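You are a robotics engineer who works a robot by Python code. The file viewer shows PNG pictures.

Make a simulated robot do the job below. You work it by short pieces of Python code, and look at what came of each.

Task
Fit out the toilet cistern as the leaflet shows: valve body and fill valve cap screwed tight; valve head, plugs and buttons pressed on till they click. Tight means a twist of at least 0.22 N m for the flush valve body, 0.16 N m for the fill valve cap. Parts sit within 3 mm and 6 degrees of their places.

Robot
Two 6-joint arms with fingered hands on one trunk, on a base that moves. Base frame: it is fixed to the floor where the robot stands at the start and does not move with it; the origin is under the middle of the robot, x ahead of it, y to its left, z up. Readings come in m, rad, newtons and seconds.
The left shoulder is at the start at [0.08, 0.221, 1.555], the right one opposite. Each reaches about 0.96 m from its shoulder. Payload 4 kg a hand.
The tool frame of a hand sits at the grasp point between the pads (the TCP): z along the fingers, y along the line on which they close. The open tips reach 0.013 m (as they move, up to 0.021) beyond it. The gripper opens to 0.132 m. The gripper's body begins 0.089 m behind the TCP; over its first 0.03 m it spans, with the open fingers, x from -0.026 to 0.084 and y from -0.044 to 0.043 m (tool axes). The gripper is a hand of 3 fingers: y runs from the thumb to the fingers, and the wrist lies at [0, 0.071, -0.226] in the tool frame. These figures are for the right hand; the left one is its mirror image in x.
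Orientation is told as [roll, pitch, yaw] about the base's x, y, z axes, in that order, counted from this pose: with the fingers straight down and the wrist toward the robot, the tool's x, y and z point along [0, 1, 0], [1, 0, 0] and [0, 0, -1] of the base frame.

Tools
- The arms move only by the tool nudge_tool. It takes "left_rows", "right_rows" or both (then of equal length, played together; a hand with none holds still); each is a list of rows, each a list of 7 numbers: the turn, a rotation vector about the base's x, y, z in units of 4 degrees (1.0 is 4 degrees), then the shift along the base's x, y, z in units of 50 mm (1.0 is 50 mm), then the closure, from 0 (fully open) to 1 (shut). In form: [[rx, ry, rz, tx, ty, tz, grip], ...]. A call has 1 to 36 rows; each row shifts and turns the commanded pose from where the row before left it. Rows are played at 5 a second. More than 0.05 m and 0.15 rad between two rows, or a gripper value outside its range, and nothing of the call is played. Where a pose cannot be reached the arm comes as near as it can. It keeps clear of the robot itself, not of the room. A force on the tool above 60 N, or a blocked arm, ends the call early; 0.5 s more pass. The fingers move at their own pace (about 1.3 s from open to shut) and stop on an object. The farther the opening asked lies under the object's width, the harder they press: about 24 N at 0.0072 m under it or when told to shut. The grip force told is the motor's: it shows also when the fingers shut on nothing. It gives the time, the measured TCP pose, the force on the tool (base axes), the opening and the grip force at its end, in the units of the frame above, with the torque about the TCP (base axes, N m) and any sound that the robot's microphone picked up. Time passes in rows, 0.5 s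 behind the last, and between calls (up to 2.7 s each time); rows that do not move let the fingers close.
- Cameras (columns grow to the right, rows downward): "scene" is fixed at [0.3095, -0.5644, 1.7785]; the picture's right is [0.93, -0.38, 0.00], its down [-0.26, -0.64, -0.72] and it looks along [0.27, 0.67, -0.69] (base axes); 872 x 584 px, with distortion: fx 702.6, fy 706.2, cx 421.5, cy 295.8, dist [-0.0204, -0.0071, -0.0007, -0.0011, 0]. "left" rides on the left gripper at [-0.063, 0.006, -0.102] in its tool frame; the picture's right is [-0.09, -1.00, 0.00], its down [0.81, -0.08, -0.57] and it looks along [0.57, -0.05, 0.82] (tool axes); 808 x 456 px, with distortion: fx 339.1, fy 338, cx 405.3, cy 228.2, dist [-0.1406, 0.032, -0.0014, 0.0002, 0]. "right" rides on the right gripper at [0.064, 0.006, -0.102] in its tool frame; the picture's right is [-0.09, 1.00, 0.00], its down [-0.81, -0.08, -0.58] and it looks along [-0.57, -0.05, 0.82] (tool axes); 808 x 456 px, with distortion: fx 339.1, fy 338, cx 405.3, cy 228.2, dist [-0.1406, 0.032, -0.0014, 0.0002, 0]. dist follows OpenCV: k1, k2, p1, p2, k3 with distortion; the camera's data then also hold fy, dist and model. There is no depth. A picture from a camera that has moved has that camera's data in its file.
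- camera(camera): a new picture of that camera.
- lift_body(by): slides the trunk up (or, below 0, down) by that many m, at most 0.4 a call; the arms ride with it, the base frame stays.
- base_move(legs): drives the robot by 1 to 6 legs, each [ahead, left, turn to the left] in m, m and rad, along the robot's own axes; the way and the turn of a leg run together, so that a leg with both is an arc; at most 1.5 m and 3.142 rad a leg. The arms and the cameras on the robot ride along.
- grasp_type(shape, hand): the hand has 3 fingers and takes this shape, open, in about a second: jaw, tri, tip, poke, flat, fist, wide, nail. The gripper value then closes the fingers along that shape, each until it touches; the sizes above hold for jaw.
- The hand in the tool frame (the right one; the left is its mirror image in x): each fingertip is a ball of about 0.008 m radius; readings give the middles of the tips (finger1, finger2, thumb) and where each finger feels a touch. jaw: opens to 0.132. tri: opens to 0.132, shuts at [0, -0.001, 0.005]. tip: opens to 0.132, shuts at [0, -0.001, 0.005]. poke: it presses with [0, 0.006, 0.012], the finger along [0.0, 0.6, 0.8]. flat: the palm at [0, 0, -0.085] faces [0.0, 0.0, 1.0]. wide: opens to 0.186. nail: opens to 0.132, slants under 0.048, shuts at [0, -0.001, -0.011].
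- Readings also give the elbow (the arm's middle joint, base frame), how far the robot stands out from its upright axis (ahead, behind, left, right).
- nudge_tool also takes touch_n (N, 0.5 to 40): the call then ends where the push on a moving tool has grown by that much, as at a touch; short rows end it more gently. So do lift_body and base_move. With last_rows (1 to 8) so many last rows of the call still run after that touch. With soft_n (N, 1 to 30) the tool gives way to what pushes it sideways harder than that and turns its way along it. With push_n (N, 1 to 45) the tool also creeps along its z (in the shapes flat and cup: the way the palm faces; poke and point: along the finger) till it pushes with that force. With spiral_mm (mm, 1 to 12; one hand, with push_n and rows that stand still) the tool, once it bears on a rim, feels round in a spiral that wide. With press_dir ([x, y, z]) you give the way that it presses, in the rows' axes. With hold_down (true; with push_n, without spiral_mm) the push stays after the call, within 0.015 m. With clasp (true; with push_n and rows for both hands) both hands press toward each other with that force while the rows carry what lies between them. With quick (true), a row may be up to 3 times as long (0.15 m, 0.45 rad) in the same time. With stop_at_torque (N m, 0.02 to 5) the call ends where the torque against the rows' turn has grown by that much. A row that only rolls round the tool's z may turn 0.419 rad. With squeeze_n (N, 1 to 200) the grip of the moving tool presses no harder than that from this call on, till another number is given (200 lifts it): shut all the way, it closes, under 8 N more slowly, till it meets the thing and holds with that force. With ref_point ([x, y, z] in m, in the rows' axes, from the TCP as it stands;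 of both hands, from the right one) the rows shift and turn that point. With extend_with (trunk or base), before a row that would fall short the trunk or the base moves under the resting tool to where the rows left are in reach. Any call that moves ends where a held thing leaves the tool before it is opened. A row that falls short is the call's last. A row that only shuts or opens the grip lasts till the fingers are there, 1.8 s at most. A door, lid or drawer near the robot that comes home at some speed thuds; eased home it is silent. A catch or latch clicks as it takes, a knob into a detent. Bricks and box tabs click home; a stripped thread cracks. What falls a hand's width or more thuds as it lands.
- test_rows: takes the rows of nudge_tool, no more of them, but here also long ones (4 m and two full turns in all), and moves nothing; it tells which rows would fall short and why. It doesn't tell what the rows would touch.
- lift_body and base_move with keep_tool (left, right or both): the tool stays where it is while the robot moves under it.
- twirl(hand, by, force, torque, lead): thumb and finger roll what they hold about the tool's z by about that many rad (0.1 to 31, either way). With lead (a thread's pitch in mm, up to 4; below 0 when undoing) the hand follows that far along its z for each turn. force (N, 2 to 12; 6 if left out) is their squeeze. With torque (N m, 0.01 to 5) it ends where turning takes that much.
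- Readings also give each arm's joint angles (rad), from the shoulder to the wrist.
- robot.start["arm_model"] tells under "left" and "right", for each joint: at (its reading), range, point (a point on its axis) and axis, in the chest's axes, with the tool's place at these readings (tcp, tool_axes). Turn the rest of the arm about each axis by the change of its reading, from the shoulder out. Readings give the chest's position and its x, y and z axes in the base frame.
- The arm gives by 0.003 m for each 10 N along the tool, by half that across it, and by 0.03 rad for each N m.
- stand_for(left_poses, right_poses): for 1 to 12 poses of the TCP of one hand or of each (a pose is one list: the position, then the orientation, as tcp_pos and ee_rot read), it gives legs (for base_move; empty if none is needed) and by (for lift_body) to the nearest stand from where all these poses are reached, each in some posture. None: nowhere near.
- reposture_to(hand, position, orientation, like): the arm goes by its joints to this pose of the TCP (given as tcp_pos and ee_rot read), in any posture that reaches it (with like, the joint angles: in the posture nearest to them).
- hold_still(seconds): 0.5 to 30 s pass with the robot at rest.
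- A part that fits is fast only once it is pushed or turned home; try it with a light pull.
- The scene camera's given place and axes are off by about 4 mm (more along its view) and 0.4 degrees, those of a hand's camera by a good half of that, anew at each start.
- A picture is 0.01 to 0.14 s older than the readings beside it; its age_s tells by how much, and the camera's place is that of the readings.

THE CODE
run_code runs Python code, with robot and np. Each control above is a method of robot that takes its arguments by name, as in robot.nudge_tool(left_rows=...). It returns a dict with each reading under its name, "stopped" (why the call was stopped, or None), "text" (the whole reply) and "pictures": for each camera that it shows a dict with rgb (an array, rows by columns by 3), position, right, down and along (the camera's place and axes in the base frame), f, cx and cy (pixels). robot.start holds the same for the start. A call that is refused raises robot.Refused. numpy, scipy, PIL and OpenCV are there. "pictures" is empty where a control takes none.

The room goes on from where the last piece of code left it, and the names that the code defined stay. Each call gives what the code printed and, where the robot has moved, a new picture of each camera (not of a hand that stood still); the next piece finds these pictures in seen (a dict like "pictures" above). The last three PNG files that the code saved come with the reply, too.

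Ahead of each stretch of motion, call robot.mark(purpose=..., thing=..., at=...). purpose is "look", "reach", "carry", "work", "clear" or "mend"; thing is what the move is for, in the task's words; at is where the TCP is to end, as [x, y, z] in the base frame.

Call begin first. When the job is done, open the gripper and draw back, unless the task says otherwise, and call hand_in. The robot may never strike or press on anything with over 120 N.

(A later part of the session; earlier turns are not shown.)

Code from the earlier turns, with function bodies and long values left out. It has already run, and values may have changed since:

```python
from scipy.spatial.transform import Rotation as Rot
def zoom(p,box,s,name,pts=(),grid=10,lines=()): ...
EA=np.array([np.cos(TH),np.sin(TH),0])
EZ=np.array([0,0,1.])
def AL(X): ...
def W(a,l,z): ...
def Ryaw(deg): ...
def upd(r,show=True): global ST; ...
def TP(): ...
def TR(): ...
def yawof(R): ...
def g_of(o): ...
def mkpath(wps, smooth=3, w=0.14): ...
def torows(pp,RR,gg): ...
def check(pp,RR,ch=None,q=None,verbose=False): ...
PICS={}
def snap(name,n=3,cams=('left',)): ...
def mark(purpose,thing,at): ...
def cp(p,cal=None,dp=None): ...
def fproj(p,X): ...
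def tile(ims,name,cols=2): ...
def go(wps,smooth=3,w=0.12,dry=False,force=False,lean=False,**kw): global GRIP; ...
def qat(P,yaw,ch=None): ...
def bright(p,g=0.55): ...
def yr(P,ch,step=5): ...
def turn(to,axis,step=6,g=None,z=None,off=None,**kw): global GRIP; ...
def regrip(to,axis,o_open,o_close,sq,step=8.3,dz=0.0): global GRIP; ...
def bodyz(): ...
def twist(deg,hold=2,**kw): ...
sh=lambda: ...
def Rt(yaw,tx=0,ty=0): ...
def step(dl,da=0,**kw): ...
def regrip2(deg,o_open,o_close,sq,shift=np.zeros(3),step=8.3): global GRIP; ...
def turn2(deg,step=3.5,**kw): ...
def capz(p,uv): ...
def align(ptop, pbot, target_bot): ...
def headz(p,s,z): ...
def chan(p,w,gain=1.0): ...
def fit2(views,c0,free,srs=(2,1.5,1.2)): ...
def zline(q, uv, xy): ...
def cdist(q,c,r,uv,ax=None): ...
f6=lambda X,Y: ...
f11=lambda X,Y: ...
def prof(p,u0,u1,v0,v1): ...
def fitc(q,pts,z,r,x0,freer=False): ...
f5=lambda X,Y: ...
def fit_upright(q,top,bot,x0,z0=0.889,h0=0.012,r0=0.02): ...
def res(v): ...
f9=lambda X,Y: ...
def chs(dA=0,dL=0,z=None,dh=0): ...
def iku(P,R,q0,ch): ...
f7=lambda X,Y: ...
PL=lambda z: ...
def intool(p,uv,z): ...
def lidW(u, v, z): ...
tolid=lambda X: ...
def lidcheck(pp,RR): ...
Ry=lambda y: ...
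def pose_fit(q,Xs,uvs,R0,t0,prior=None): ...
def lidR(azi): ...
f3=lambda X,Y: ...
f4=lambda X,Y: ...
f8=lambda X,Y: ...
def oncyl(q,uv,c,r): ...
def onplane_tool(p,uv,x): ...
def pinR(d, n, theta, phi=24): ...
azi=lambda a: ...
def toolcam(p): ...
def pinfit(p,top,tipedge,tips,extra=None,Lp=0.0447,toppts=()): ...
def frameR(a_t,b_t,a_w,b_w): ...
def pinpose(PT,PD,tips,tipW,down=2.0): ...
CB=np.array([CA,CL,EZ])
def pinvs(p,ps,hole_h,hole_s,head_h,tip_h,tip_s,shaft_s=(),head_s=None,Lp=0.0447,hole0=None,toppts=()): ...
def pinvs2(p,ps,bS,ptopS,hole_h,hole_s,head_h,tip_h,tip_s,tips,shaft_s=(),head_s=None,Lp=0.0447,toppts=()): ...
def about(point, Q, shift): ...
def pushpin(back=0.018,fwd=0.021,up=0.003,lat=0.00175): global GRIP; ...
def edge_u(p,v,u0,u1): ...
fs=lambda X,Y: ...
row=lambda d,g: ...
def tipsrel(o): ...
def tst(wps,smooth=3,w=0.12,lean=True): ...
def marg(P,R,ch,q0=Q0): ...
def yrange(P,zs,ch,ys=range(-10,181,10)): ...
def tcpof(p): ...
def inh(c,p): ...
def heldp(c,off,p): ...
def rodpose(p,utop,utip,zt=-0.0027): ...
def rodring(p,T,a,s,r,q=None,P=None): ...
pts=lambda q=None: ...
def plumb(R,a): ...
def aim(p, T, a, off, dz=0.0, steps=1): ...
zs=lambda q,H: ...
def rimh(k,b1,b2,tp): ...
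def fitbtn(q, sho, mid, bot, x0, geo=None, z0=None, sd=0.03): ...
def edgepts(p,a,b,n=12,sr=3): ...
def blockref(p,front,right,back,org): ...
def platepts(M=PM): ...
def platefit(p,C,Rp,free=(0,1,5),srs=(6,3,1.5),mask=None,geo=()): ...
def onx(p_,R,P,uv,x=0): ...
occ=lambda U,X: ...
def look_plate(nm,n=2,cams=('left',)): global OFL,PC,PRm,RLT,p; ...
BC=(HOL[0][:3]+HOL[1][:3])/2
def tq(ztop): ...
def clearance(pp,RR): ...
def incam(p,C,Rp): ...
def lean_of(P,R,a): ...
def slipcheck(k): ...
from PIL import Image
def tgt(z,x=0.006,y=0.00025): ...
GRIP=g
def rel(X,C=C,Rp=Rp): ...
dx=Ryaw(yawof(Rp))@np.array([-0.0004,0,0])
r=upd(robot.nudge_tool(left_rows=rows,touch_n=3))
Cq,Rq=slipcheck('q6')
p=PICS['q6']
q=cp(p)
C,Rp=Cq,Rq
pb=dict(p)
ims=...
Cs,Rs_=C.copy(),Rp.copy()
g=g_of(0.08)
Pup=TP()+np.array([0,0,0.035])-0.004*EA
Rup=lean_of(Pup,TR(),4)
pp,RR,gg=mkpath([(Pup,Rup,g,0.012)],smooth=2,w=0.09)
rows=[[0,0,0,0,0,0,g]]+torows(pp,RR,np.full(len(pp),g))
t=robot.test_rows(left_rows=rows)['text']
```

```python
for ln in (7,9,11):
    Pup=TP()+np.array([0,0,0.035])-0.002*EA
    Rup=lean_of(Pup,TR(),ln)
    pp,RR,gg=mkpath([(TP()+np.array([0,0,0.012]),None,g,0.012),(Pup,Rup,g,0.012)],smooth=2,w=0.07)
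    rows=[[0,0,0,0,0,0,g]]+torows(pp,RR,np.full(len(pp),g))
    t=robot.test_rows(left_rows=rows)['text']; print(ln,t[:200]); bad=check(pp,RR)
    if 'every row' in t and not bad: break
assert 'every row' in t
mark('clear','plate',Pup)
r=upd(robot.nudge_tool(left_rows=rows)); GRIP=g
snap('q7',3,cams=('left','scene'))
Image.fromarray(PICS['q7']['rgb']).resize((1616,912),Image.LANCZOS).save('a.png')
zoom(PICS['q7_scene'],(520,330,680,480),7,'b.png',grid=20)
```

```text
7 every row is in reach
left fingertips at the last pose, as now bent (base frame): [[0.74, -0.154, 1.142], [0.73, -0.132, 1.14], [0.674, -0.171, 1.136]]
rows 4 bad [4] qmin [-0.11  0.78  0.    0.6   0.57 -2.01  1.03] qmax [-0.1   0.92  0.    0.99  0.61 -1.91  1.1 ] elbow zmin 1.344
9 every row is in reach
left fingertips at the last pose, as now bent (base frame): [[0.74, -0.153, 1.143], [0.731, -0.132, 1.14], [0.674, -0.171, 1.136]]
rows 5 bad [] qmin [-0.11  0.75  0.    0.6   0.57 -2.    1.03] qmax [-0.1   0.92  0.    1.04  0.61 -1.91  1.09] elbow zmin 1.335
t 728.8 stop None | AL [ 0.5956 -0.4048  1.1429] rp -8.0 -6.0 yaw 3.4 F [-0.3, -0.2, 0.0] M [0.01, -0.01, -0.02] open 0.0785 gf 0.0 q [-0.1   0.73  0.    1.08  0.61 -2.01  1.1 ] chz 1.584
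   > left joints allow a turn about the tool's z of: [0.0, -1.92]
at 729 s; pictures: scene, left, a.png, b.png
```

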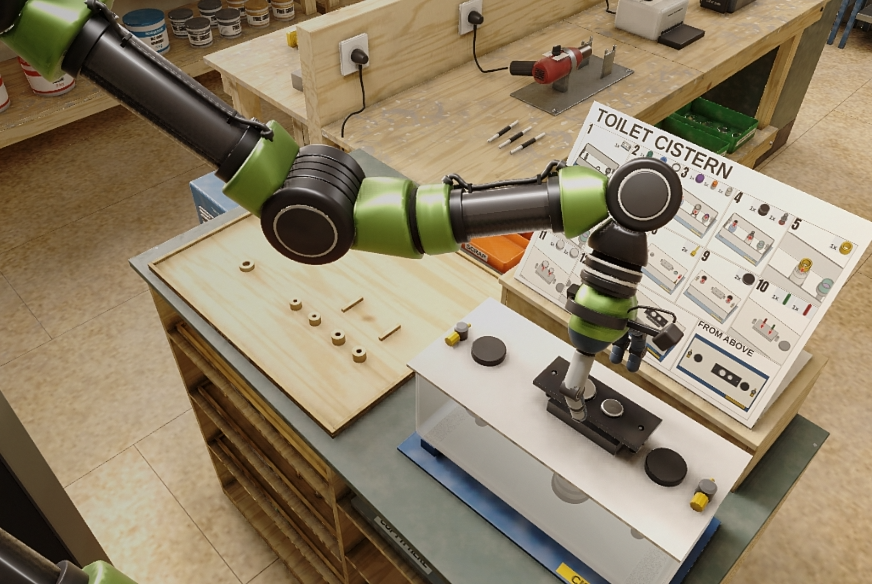

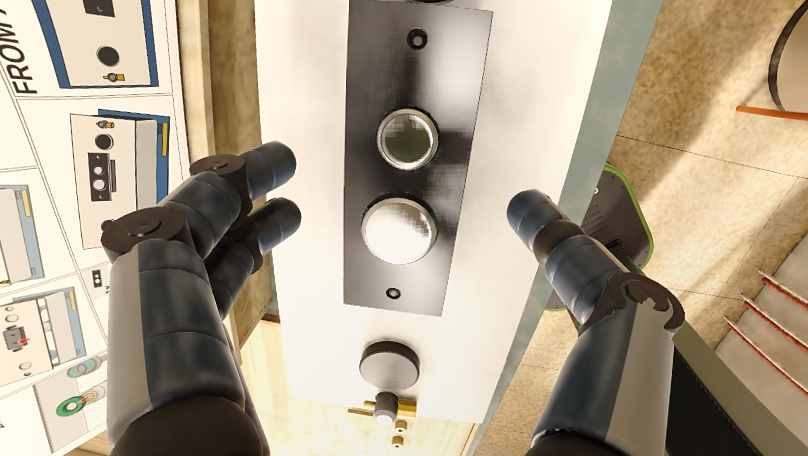

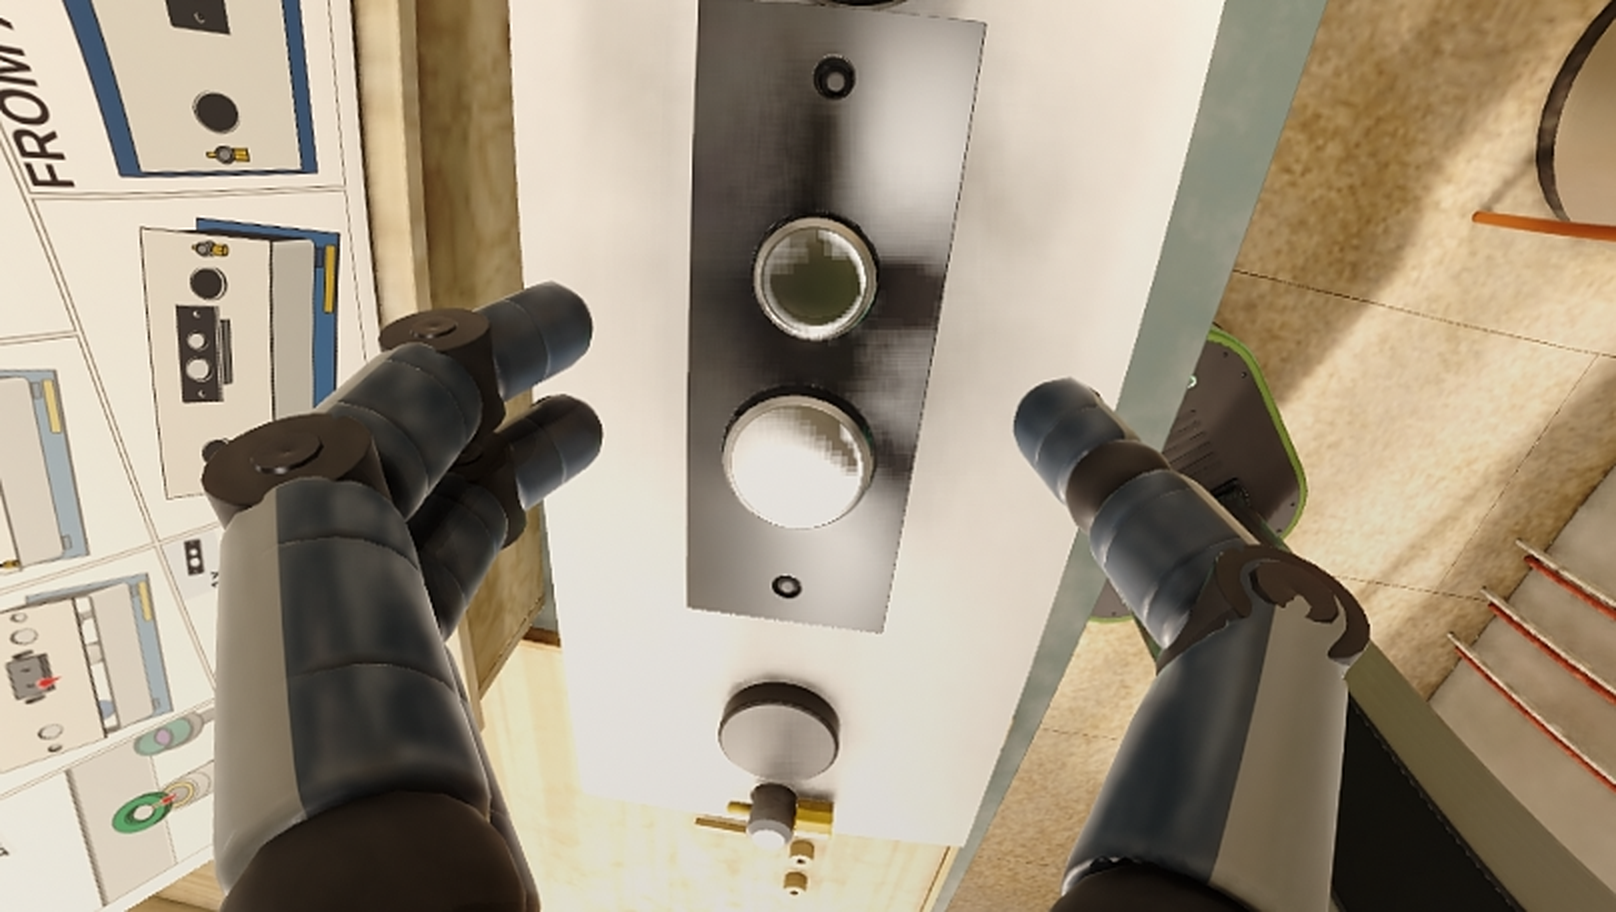

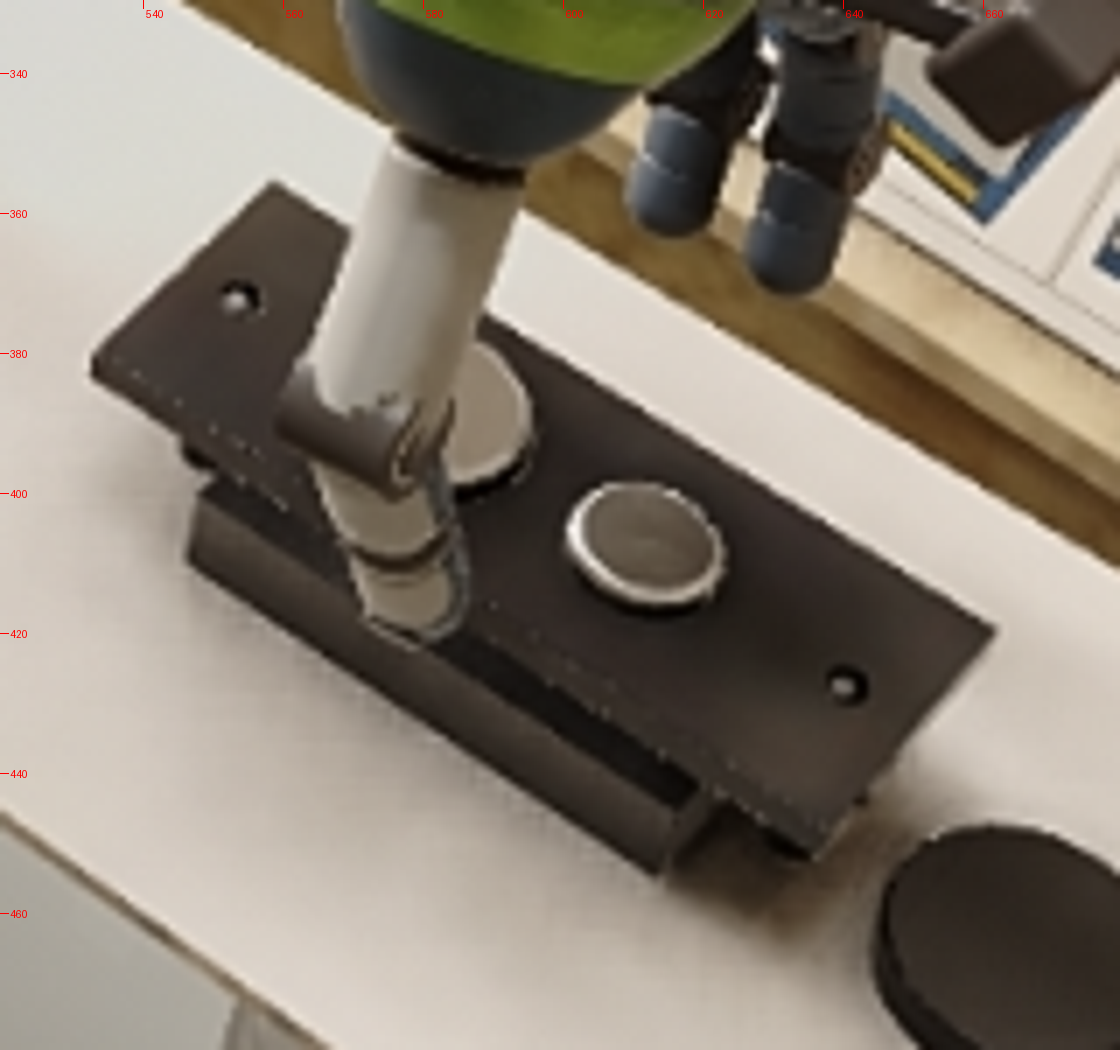

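```python
p=PICS['q7']; q=cp(p)
C,Rp,_=platefit(p,Cs,Rs_,free=(0,1,2,3,4,5),srs=(6,4,2,1.5))
print('tilt',Rot.from_matrix(Ryaw(yawof(Rp)).T@Rp).as_rotvec(degrees=True).round(2),'rel BC',((C-BC)@CB.T*1e3).round(1))
ps=PICS['q7_scene']
Cc,Rc,_=platefit(ps,C,Rp,free=(0,1,5),srs=(4,2,1.5))
a=zoom(PICS['q0_scene'],(600,270,800,430),6,None,grid=0)
b=zoom(p,(60,100,185,260),6,None,grid=0).rotate(90,expand=True)
c=zoom(PICS['q5'],(0,95,150,270),6,None,grid=0).rotate(90,expand=True)
tile([a,c],'a.png',cols=1)
print([k for k in PICS][:400])
```

```text
plate [ 0.5998 -0.3998  1.1082] yaw 3.25 n 140 med 0.28 in hand [ 9.8 -1.  34.7] [ 4.72  7.67 -0.15] {}
tilt [-1.3  -0.33  0.  ] rel BC [ 1.4 -0.7 24.1]
plate [ 0.5975 -0.4002  1.1081] yaw 3.22 n 133 med 0.46 in hand [242.2 463.7 584.7] [ 4.73  7.67 -0.13] {}
['start', 'a1', 'a2', 'a2_scene', 'sc0', 'a3', 'a4', 'a4_scene', 'a5', 'g0', 'g1', 'g2', 'g3', 'g4', 'g5', 'f1', 'f2', 'f3', 'f4', 'f4_scene', 'f5', 'f6', 'c1', 'c2', 'c3', 'c4', 'c5', 'c5_scene', 'c6', 'c7', 't1', 't2', 't3', 't4', 't4_scene', 't5', 't5_scene', 't6', 'p1', 'p2', 'p3', 'p4', 'p4_scene', 'p5', 'p5_scene', 'p6', 'p6_scene', 'b1', 'b2', 'b3', 'b3_scene', 'b4', 'b4_scene', 'b5', 'b5_scene', 'tmp_scene', 'b6', 'b6_scene', 'k1', 'k2', 'k3', 'k4', 'k4_scene', 'k5', 'k5_scene', 'k6', 'k7', 'k7_scene', 'k8', 'k8_scene', 'k9', 'k9_scene', 'k10', 'u1', 'u2', 'u3', 'u4', 'u4_scene', 'u5', 'u5_scene', 'u6', 'u7', 'u7_scene', 'h1', 'h2', 'h3', 'h4', 'h4_scene', 'h5', 'h5_scene', 'h6', 'h6_scene', 'h7', 'h7_scene', 'h8', 'h8_scene', 'v1', 'v1_scene', 'v2', 'v2_scene', 'v2b_scene', 'v3', 'v3_scene', 'v4', 'v4_scene', 'v5', 'v5_scene', 'v6', 'v6_scene', 'v7', 'v7_scene', 'v8', 'v8_scene', 'v9', 'v9_scene', 'v10', 'v10_scene', 'v11', 'v11_scene', 'r1', 'r1_scene', 'r2', 'r3', 'r4',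 'r4_scene', 'r5', 'r5_scene', 's1_scene', 'l1', 'l1_scene', 'l2', 'l3', 'l3_scene', 'l4', 'l4_scene', 'l5', 'l5_scene', 'l6', 'l6_scene', 'l7', 'l7_scene', 'l8', 'l8_scene', 'n0', 'n0_scene', 'n1', 'n1_scene', 'n2', 'n2_scene', 'n3', 'n4', 'n5', 'n5_scene', 'n6', 'n6_scene', 'n7', 'n7_scene', 'n8', 'n8_scene', 'n9', 'n9_scene', 'pp0', 'pp0_scene', 'n10', 'n10_scene', 'n11', 'n11_scene', 'n12', 'n13', 'n14', 'm1', 'm2', 'm3', 'm4', 'm5', 'm5_scene', 'm6', 'm6_scene', 'm7', 'm7_scene', 'm8', 'hk', 'hk_scene', 'hk2', 'hk2_scene', 'hk3', 'hk3_scene', 'hk4', 'hk4_scene', 'g1_scene', 'g4_scene', 'g5_scene', 'g6', 'g6_scene', 'g7', 'g7_scene', 'g8', 'g8_scene', 'g9', 'g9_scene', 'g10', 'g10_scene', 'j1', 'j1_scene', 'j2', 'j3', 'j4', 'j4_scene', 'j5', 'j5_scene', 'j6', 'j6_scene', 'k1_scene', 'k6_scene', 'o1', 'o1_scene', 'o2', 'o3', 'o4', 'o4_scene', 'o5', 'o5_scene', 'o6', 'o6_scene', 'q1', 'q1_scene', 'q2', 'q3', 'q3_scene', 'q4', 'q4_scene', 'q5', 'q5_scene', 'w1', 'w1_scene', 'w2', 'w3', 'w4', 'w5', 'w5_scene', 'w6', 'w7', 'w8', 'w9', 'w10', 'w10_scene', 'w11', 'w12', 'w12_scene', 'w13', 'w14', 'w15', 'w16', 'w16_scene', 'q0', 'q0_scene', 'q6', 'q6_scene', 'q7', 'q7_scene']
at 729 s; pictures: a.png
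```

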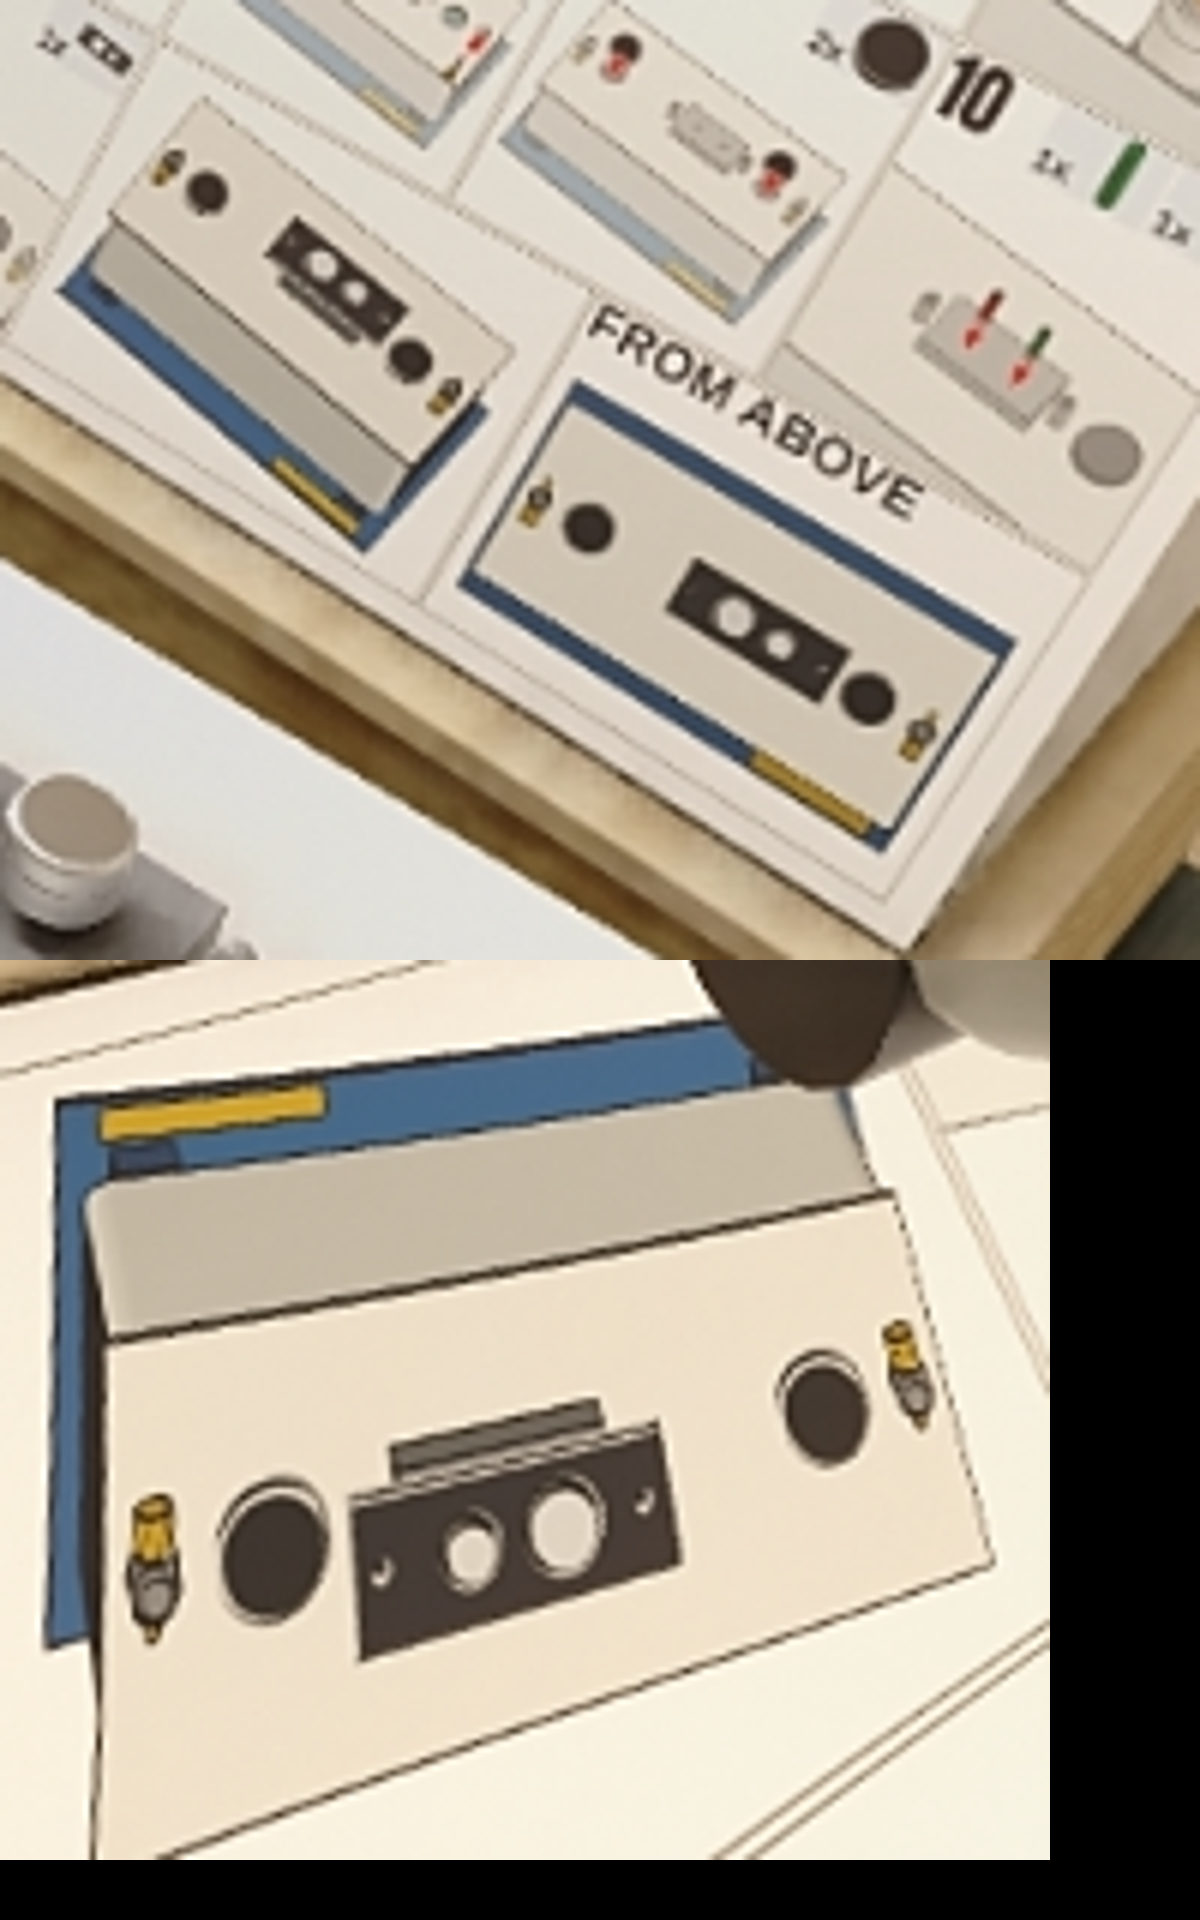

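```python
p0=PICS['q0_scene']; qs=cp(ps)
def gam(p,g=0.6):
    d=dict(p); d['rgb']=(255*(p['rgb']/255.)**g).astype(np.uint8); return d
# scene-consistent plate pose: xy from the pegs' feet is unknown, so scan the height and refit xy
for z in (1.103,1.105,1.107):
    c_=C.copy(); c_[2]=z
    Cz,Rz_,_=platefit(ps,c_,Ryaw(3.25),free=(0,1,5),srs=(4,2,1.5))
Cz,Rz_,_=platefit(ps,np.r_[C[:2],1.105],Ryaw(3.25),free=(0,1,5),srs=(4,2,1.5))
t=np.linspace(0,2*np.pi,13)[:-1]
ims=[]
for s in (1,-1):
    top=Cz+Rz_@np.array([s*0.0615,0,0]); bot=top-0.0073*EZ
    u0=fproj(qs,top[None])[0]; box=(u0[0]-14,u0[1]-10,u0[0]+14,u0[1]+30)
    ring=fproj(qs,bot+0.0055*np.c_[np.cos(t),np.sin(t),0*t])
    ims+=[zoom(gam(p0),box,20,None,pts=[u0]+list(ring),grid=0),zoom(gam(ps),box,20,None,pts=[u0],grid=0)]
tile(ims,'a.png',cols=4)
d=np.abs(PICS['q6_scene']['rgb'].astype(int)-ps['rgb'].astype(int)).sum(2)[330:480,520:680]
Image.fromarray(np.clip(d*2,0,255).astype(np.uint8)).resize((960,900)).save('b.png')
```

```text
plate [ 0.6015 -0.3982  1.103 ] yaw 3.74 n 134 med 0.39 in hand [244.6 467.3 589.9] [ 5.99  8.03 -0.72] {}
plate [ 0.5999 -0.3991  1.105 ] yaw 3.60 n 132 med 0.31 in hand [243.6 465.9 587.9] [ 5.99  8.02 -0.58] {}
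plate [ 0.5983 -0.3999  1.107 ] yaw 3.52 n 132 med 0.32 in hand [242.6 464.5 585.8] [ 6.    8.02 -0.5 ] {}
plate [ 0.5999 -0.3991  1.105 ] yaw 3.60 n 132 med 0.31 in hand [243.6 465.9 587.9] [ 5.99  8.02 -0.58] {}
at 729 s; pictures: b.png
```

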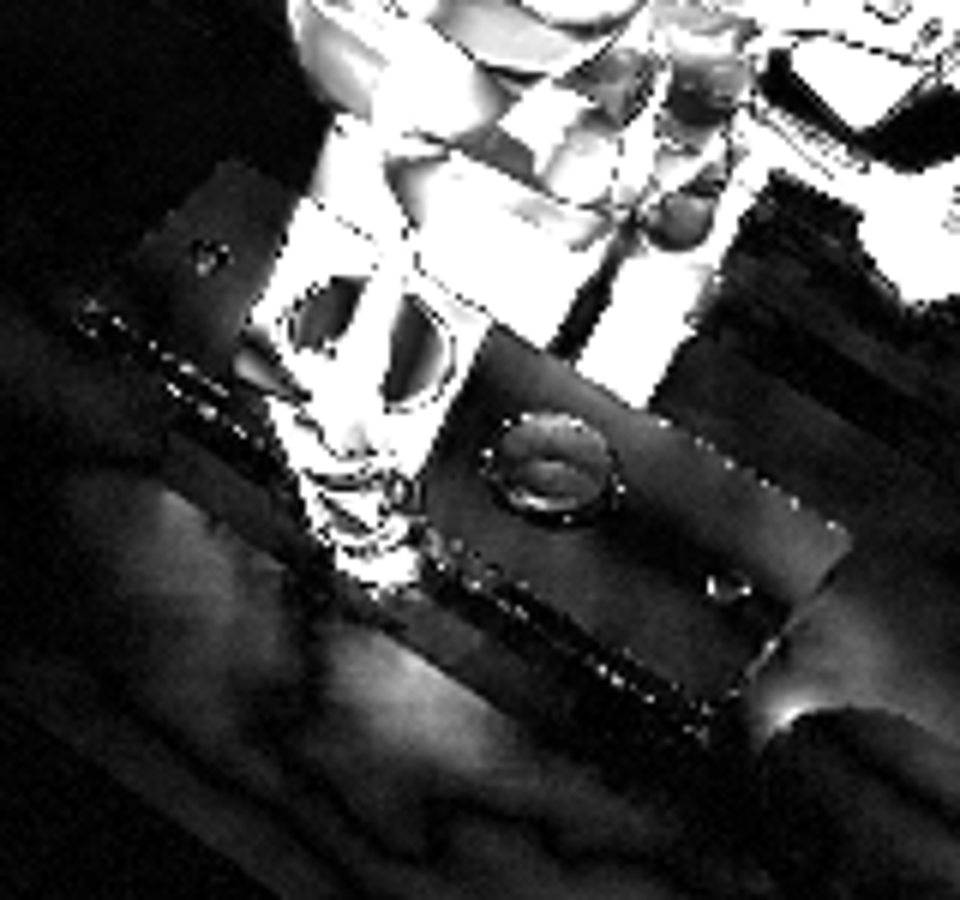

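View /a.png

```text
The path /a.png does not exist. Please provide a valid path.
```

```python
tile(ims,'c.png',cols=4)
```

```text
at 729 s; pictures: none, as the robot has not moved
```

```python
tile([i.resize((i.width*3//4,i.height*3//4)) for i in ims],'a.png',cols=4); print([i.size for i in ims])
```

```text
[(560, 800), (560, 800), (560, 800), (560, 800)]
at 729 s; pictures: a.png
```

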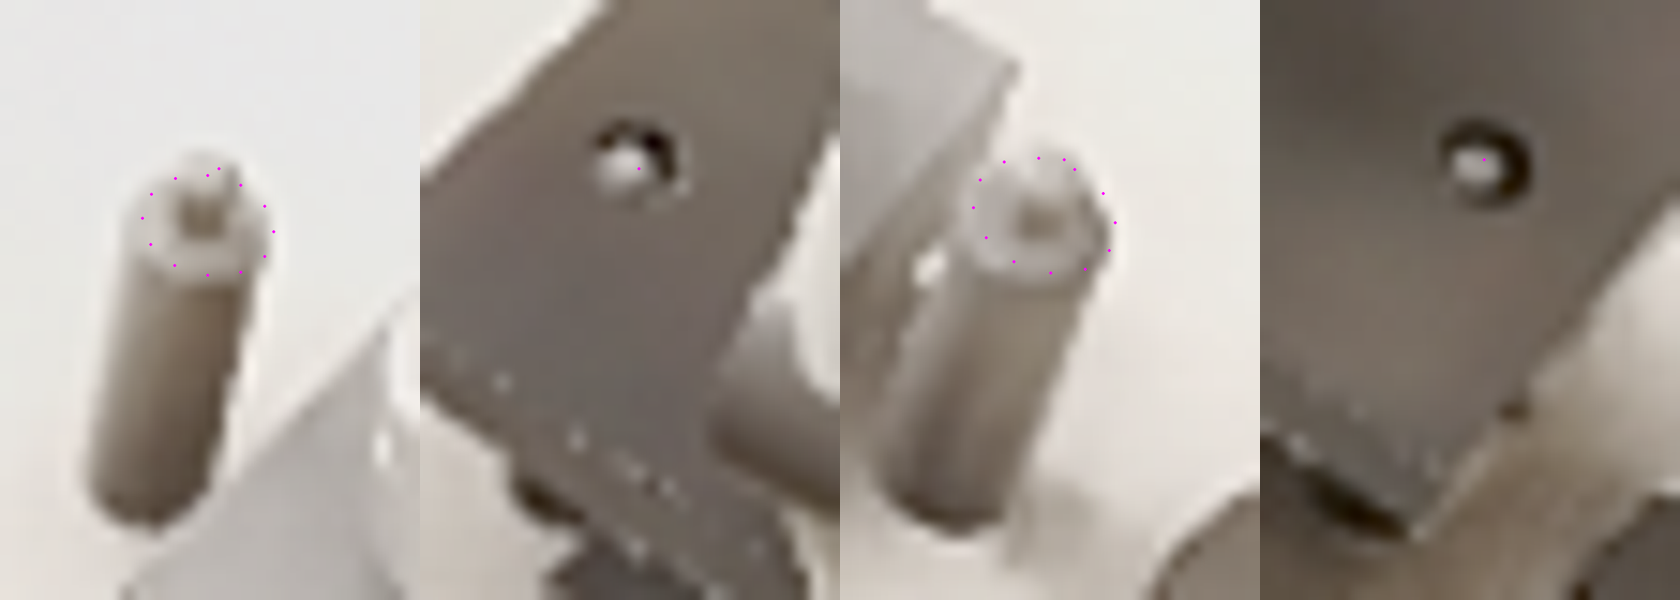

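```python
Pa=W(0.575,-0.37,1.175); Pb=W(0.47,-0.10,1.20)
for la,lb in ((20,28),(24,34),(28,40)):
    wps=[(Pa,lean_of(Pa,Ryaw(12),la),0.2,0.02),(Pb,lean_of(Pb,Ryaw(30),lb),0.0,0.035)]
    t=tst(wps,smooth=3,w=0.09,lean=False); pp,RR,gg=mkpath(wps,3,0.09)
    if 'every row' in t and not check(pp,RR): break
print(la,lb,np.round([AL(x) for x in pp],3))
```

```text
rows 13 bad [2, 5, 6, 7, 8, 9, 10, 11, 12, 13] qmin [-0.11 -0.24  0.    1.06  0.61 -2.01  1.09] qmax [ 0.32  0.74  0.    2.53  0.84 -2.    1.4 ] elbow zmin 1.208
left hand would fall short: row 6, 7, 9, 12 (row 6: joint 5 at its end (1 is at the shoulder); short by 0.036 m and 0.035 rad; no clear posture reaches the last pose from here; it does with the base 0.0 m ahead and 0.1 to the left; it does with the tool turned by [-0.157, -0.209, -0.035] rad about the base axes; with extend_with the robot looks for a place from which the rows are in reach)
left fingertips at the last pose, as now bent (base frame): [[0.513, 0.11, 1.207], [0.497, 0.124, 1.196], [0.448, 0.041, 1.19]]
rows 14 bad [] qmin [-0.11 -0.33  0.    1.06  0.61 -2.    1.09] qmax [ 0.35  0.74  0.    2.56  0.83 -1.96  1.32] elbow zmin 1.208
every row is in reach
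left fingertips at the last pose, as now bent (base frame): [[0.512, 0.11, 1.21], [0.497, 0.124, 1.197], [0.449, 0.04, 1.189]]
rows 14 bad [] qmin [-0.11 -0.33  0.    1.06  0.61 -2.    1.09] qmax [ 0.35  0.74  0.    2.56  0.83 -1.96  1.32] elbow zmin 1.208
24 34 [[ 0.596 -0.405  1.143]
 [ 0.594 -0.401  1.146]
 [ 0.59  -0.394  1.152]
 [ 0.583 -0.384  1.162]
 [ 0.576 -0.37   1.17 ]
 [ 0.567 -0.348  1.176]
 [ 0.555 -0.319  1.18 ]
 [ 0.543 -0.288  1.183]
 [ 0.531 -0.257  1.185]
 [ 0.519 -0.225  1.188]
 [ 0.507 -0.194  1.191]
 [ 0.494 -0.163  1.194]
 [ 0.482 -0.131  1.197]
 [ 0.474 -0.11   1.199]
 [ 0.47  -0.1    1.2  ]]
at 729 s; pictures: scene
```

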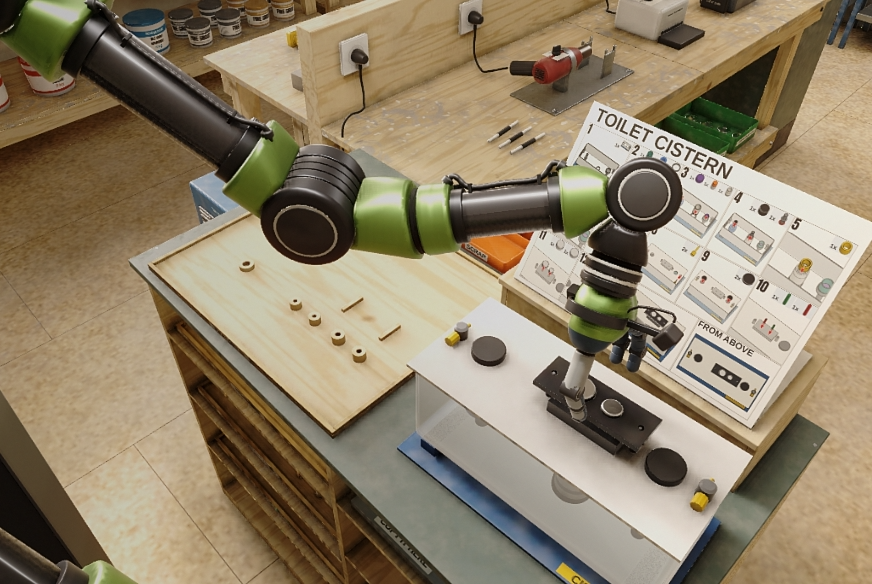

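```python
Pb=W(0.52,-0.07,1.20)
wps=[(Pa,lean_of(Pa,Ryaw(12),24),0.2,0.02),(Pb,lean_of(Pb,Ryaw(32),32),0.0,0.035)]
t=tst(wps,smooth=3,w=0.09,lean=False); pp,RR,gg=mkpath(wps,3,0.09)
low=[min((P_+R_@np.array([x,s*(0.008+0.066*(1-g_)+0.004),0.016]))[2] for s in (1,-1) for x in (-0.012,0.012)) for P_,R_,g_ in zip(pp,RR,gg)]
print(np.round(low,3))
assert 'every row' in t and min(low)>1.115
mark('clear','toilet cistern',Pb)
r=go(wps,smooth=3,w=0.09)
snap('fin',3,cams=('left','scene'))
zoom(PICS['fin_scene'],(380,270,800,584),4,'a.png',grid=0)
```

```text
rows 15 bad [8, 9, 10, 11, 12, 13, 14, 15] qmin [-0.11 -0.21  0.    1.06  0.61 -2.01  1.09] qmax [ 0.47  0.74  0.    2.5   0.79 -1.96  1.31] elbow zmin 1.208
left hand would fall short: row 9, 11, 13 (row 9: joint 5 at its end (1 is at the shoulder); short by 0.012 m and 0.0 rad; no clear posture reaches the last pose from here; it does with the base 0.0 m ahead and 0.1 to the left; it does with the tool turned by [-0.14, -0.209, -0.052] rad about the base axes; with extend_with the robot looks for a place from which the rows are in reach)
left fingertips at the last pose, as now bent (base frame): [[0.546, 0.158, 1.212], [0.53, 0.171, 1.2], [0.486, 0.086, 1.186]]
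[1.12  1.122 1.127 1.134 1.141 1.146 1.149 1.15  1.152 1.154 1.156 1.158 1.16  1.162 1.163 1.164]
Traceback (most recent call last):
  File "code330", line 6, in <module>
    assert 'every row' in t and min(low)>1.115
           ^^^^^^^^^^^^^^^^^^^^^^^^^^^^^^^^^^^
AssertionError
at 729 s; pictures: scene
```

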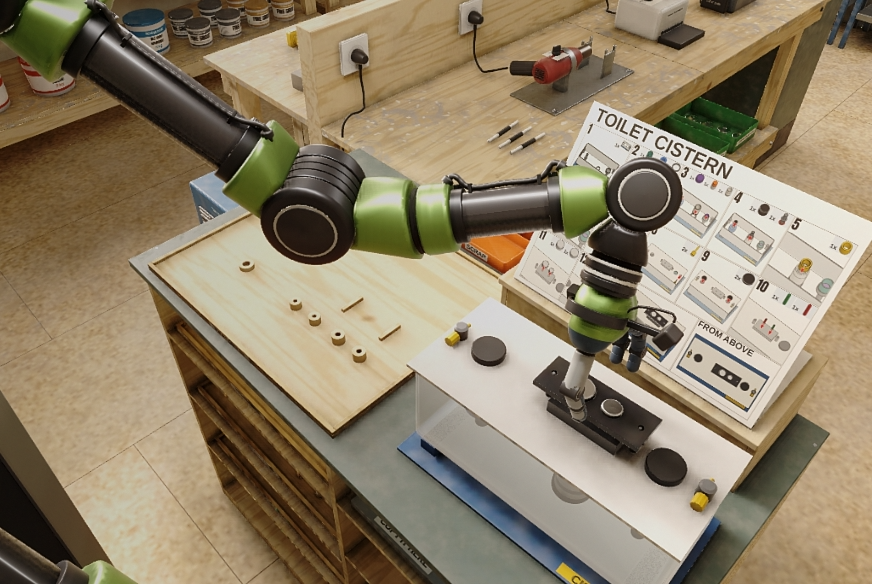

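```python
Pb=W(0.52,-0.07,1.19)
wps=[(Pa,lean_of(Pa,Ryaw(14),24),0.2,0.02),(Pb,lean_of(Pb,Ryaw(48),35),0.0,0.035)]
t=tst(wps,smooth=3,w=0.09,lean=False); pp,RR,gg=mkpath(wps,3,0.09)
low=[min((P_+R_@np.array([x,s*(0.008+0.066*(1-g_)+0.004),0.016]))[2] for s in (1,-1) for x in (-0.012,0.012)) for P_,R_,g_ in zip(pp,RR,gg)]
print(np.round(low,3))
assert 'every row' in t and min(low)>1.115
mark('clear','toilet cistern',Pb)
r=go(wps,smooth=3,w=0.09)
snap('fin',3,cams=('left','scene'))
zoom(PICS['fin_scene'],(380,270,800,584),4,'a.png',grid=0)
```

```text
rows 15 bad [] qmin [-0.11 -0.33  0.    1.06  0.61 -2.    1.09] qmax [ 0.52  0.74  0.    2.5   0.84 -1.84  1.38] elbow zmin 1.208
every row is in reach
left fingertips at the last pose, as now bent (base frame): [[0.538, 0.167, 1.197], [0.519, 0.174, 1.183], [0.497, 0.08, 1.183]]
[1.12  1.122 1.127 1.134 1.141 1.145 1.148 1.15  1.151 1.153 1.155 1.157 1.159 1.161 1.163 1.164]
rows 15 bad [] qmin [-0.11 -0.33  0.    1.06  0.61 -2.    1.09] qmax [ 0.52  0.74  0.    2.5   0.84 -1.84  1.38] elbow zmin 1.208
t 732.4 stop None | AL [ 0.5207 -0.0689  1.1908] rp -34.4 -4.4 yaw 49.6 F [0.0, -0.5, -0.4] M [0.0, 0.03, -0.01] open 0.1308 gf 0.1 q [ 0.52 -0.33  0.    2.51  0.85 -1.85  1.27] chz 1.5842
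   > left joints allow a turn about the tool's z of: [0.175, -0.349]
at 732 s; pictures: scene, left, a.png
```

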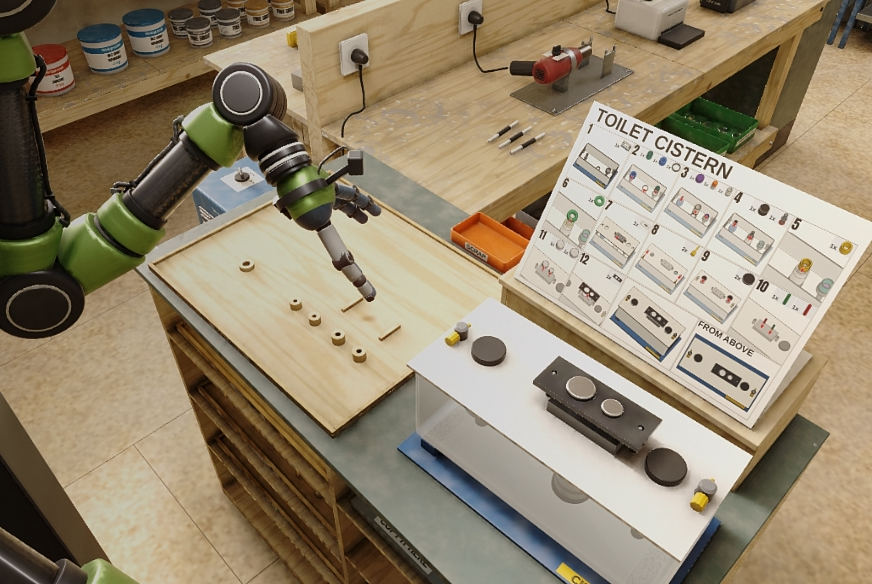

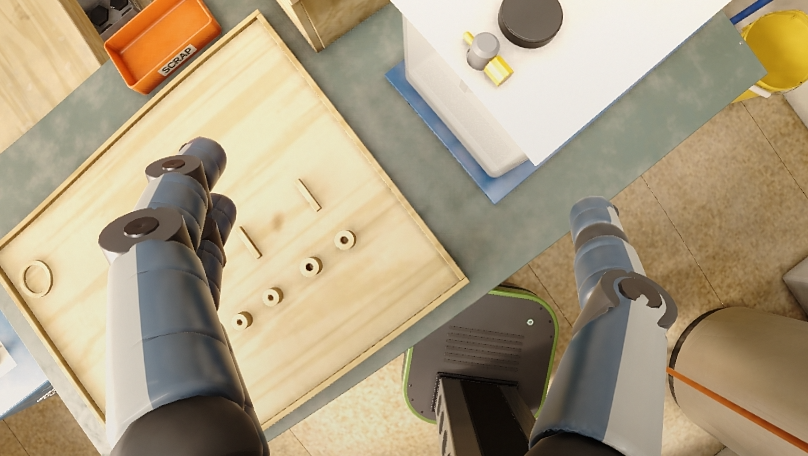

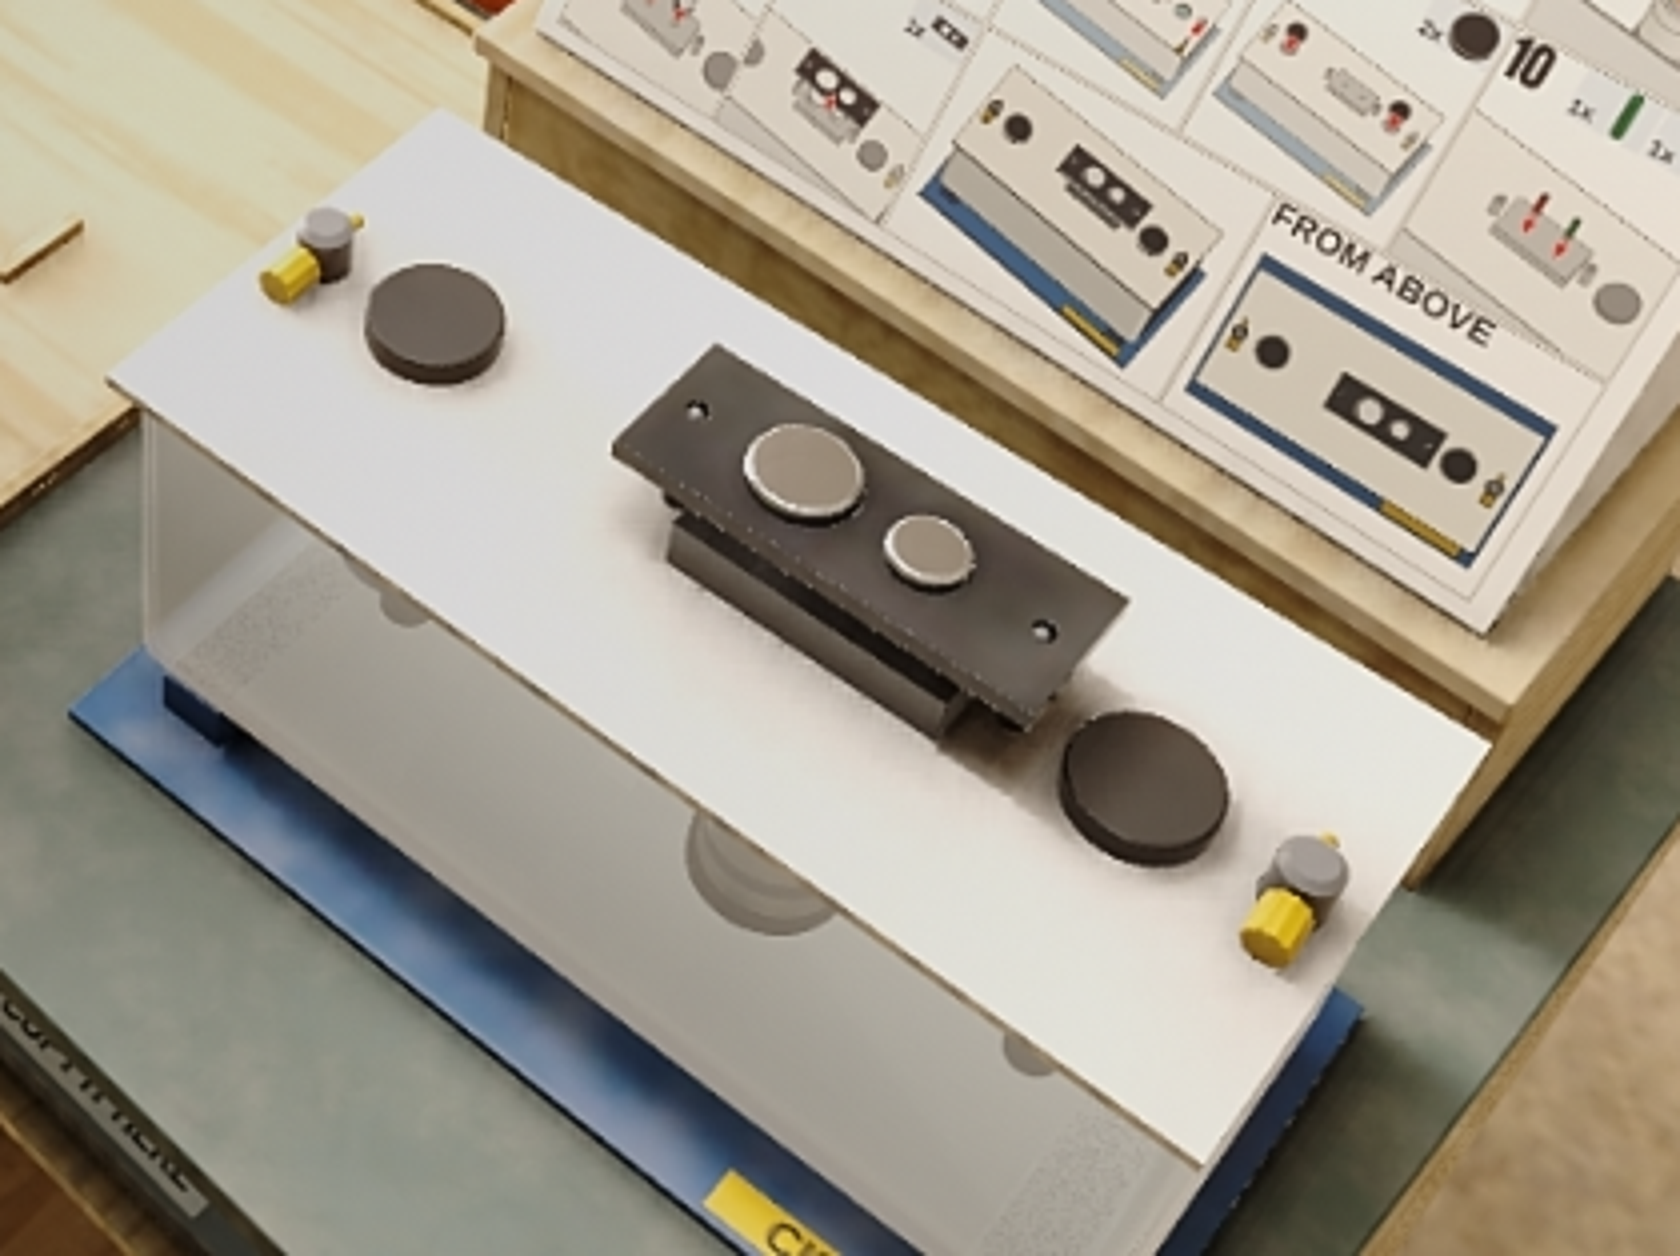

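```python
s0=robot.start['pictures']['scene']['rgb']; s1=PICS['fin_scene']['rgb']
tile([Image.fromarray(s0),Image.fromarray(s1),Image.fromarray(((s0.astype(int)+s1)//2).astype(np.uint8))],'a.png',cols=2)
```

```text
at 732 s; pictures: a.png
```

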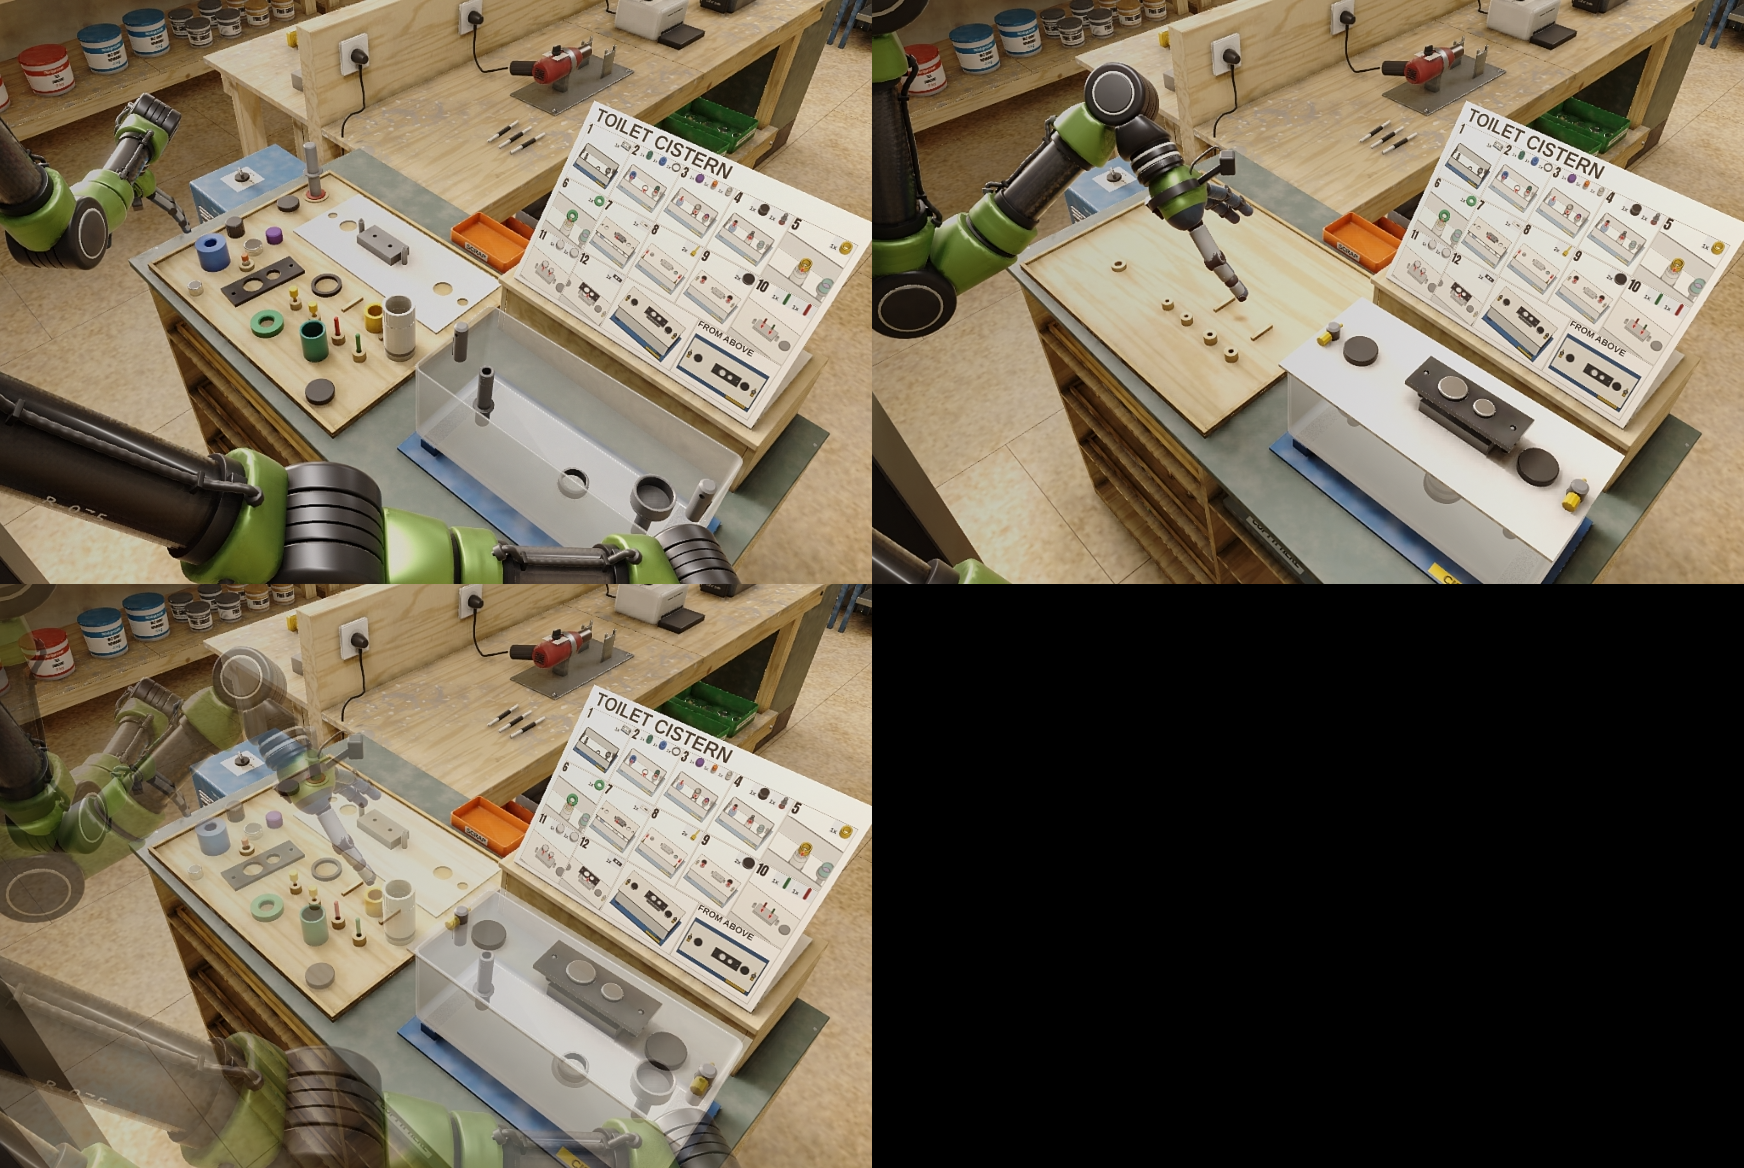

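Request:
hand_in()

```text
Handed in.
```

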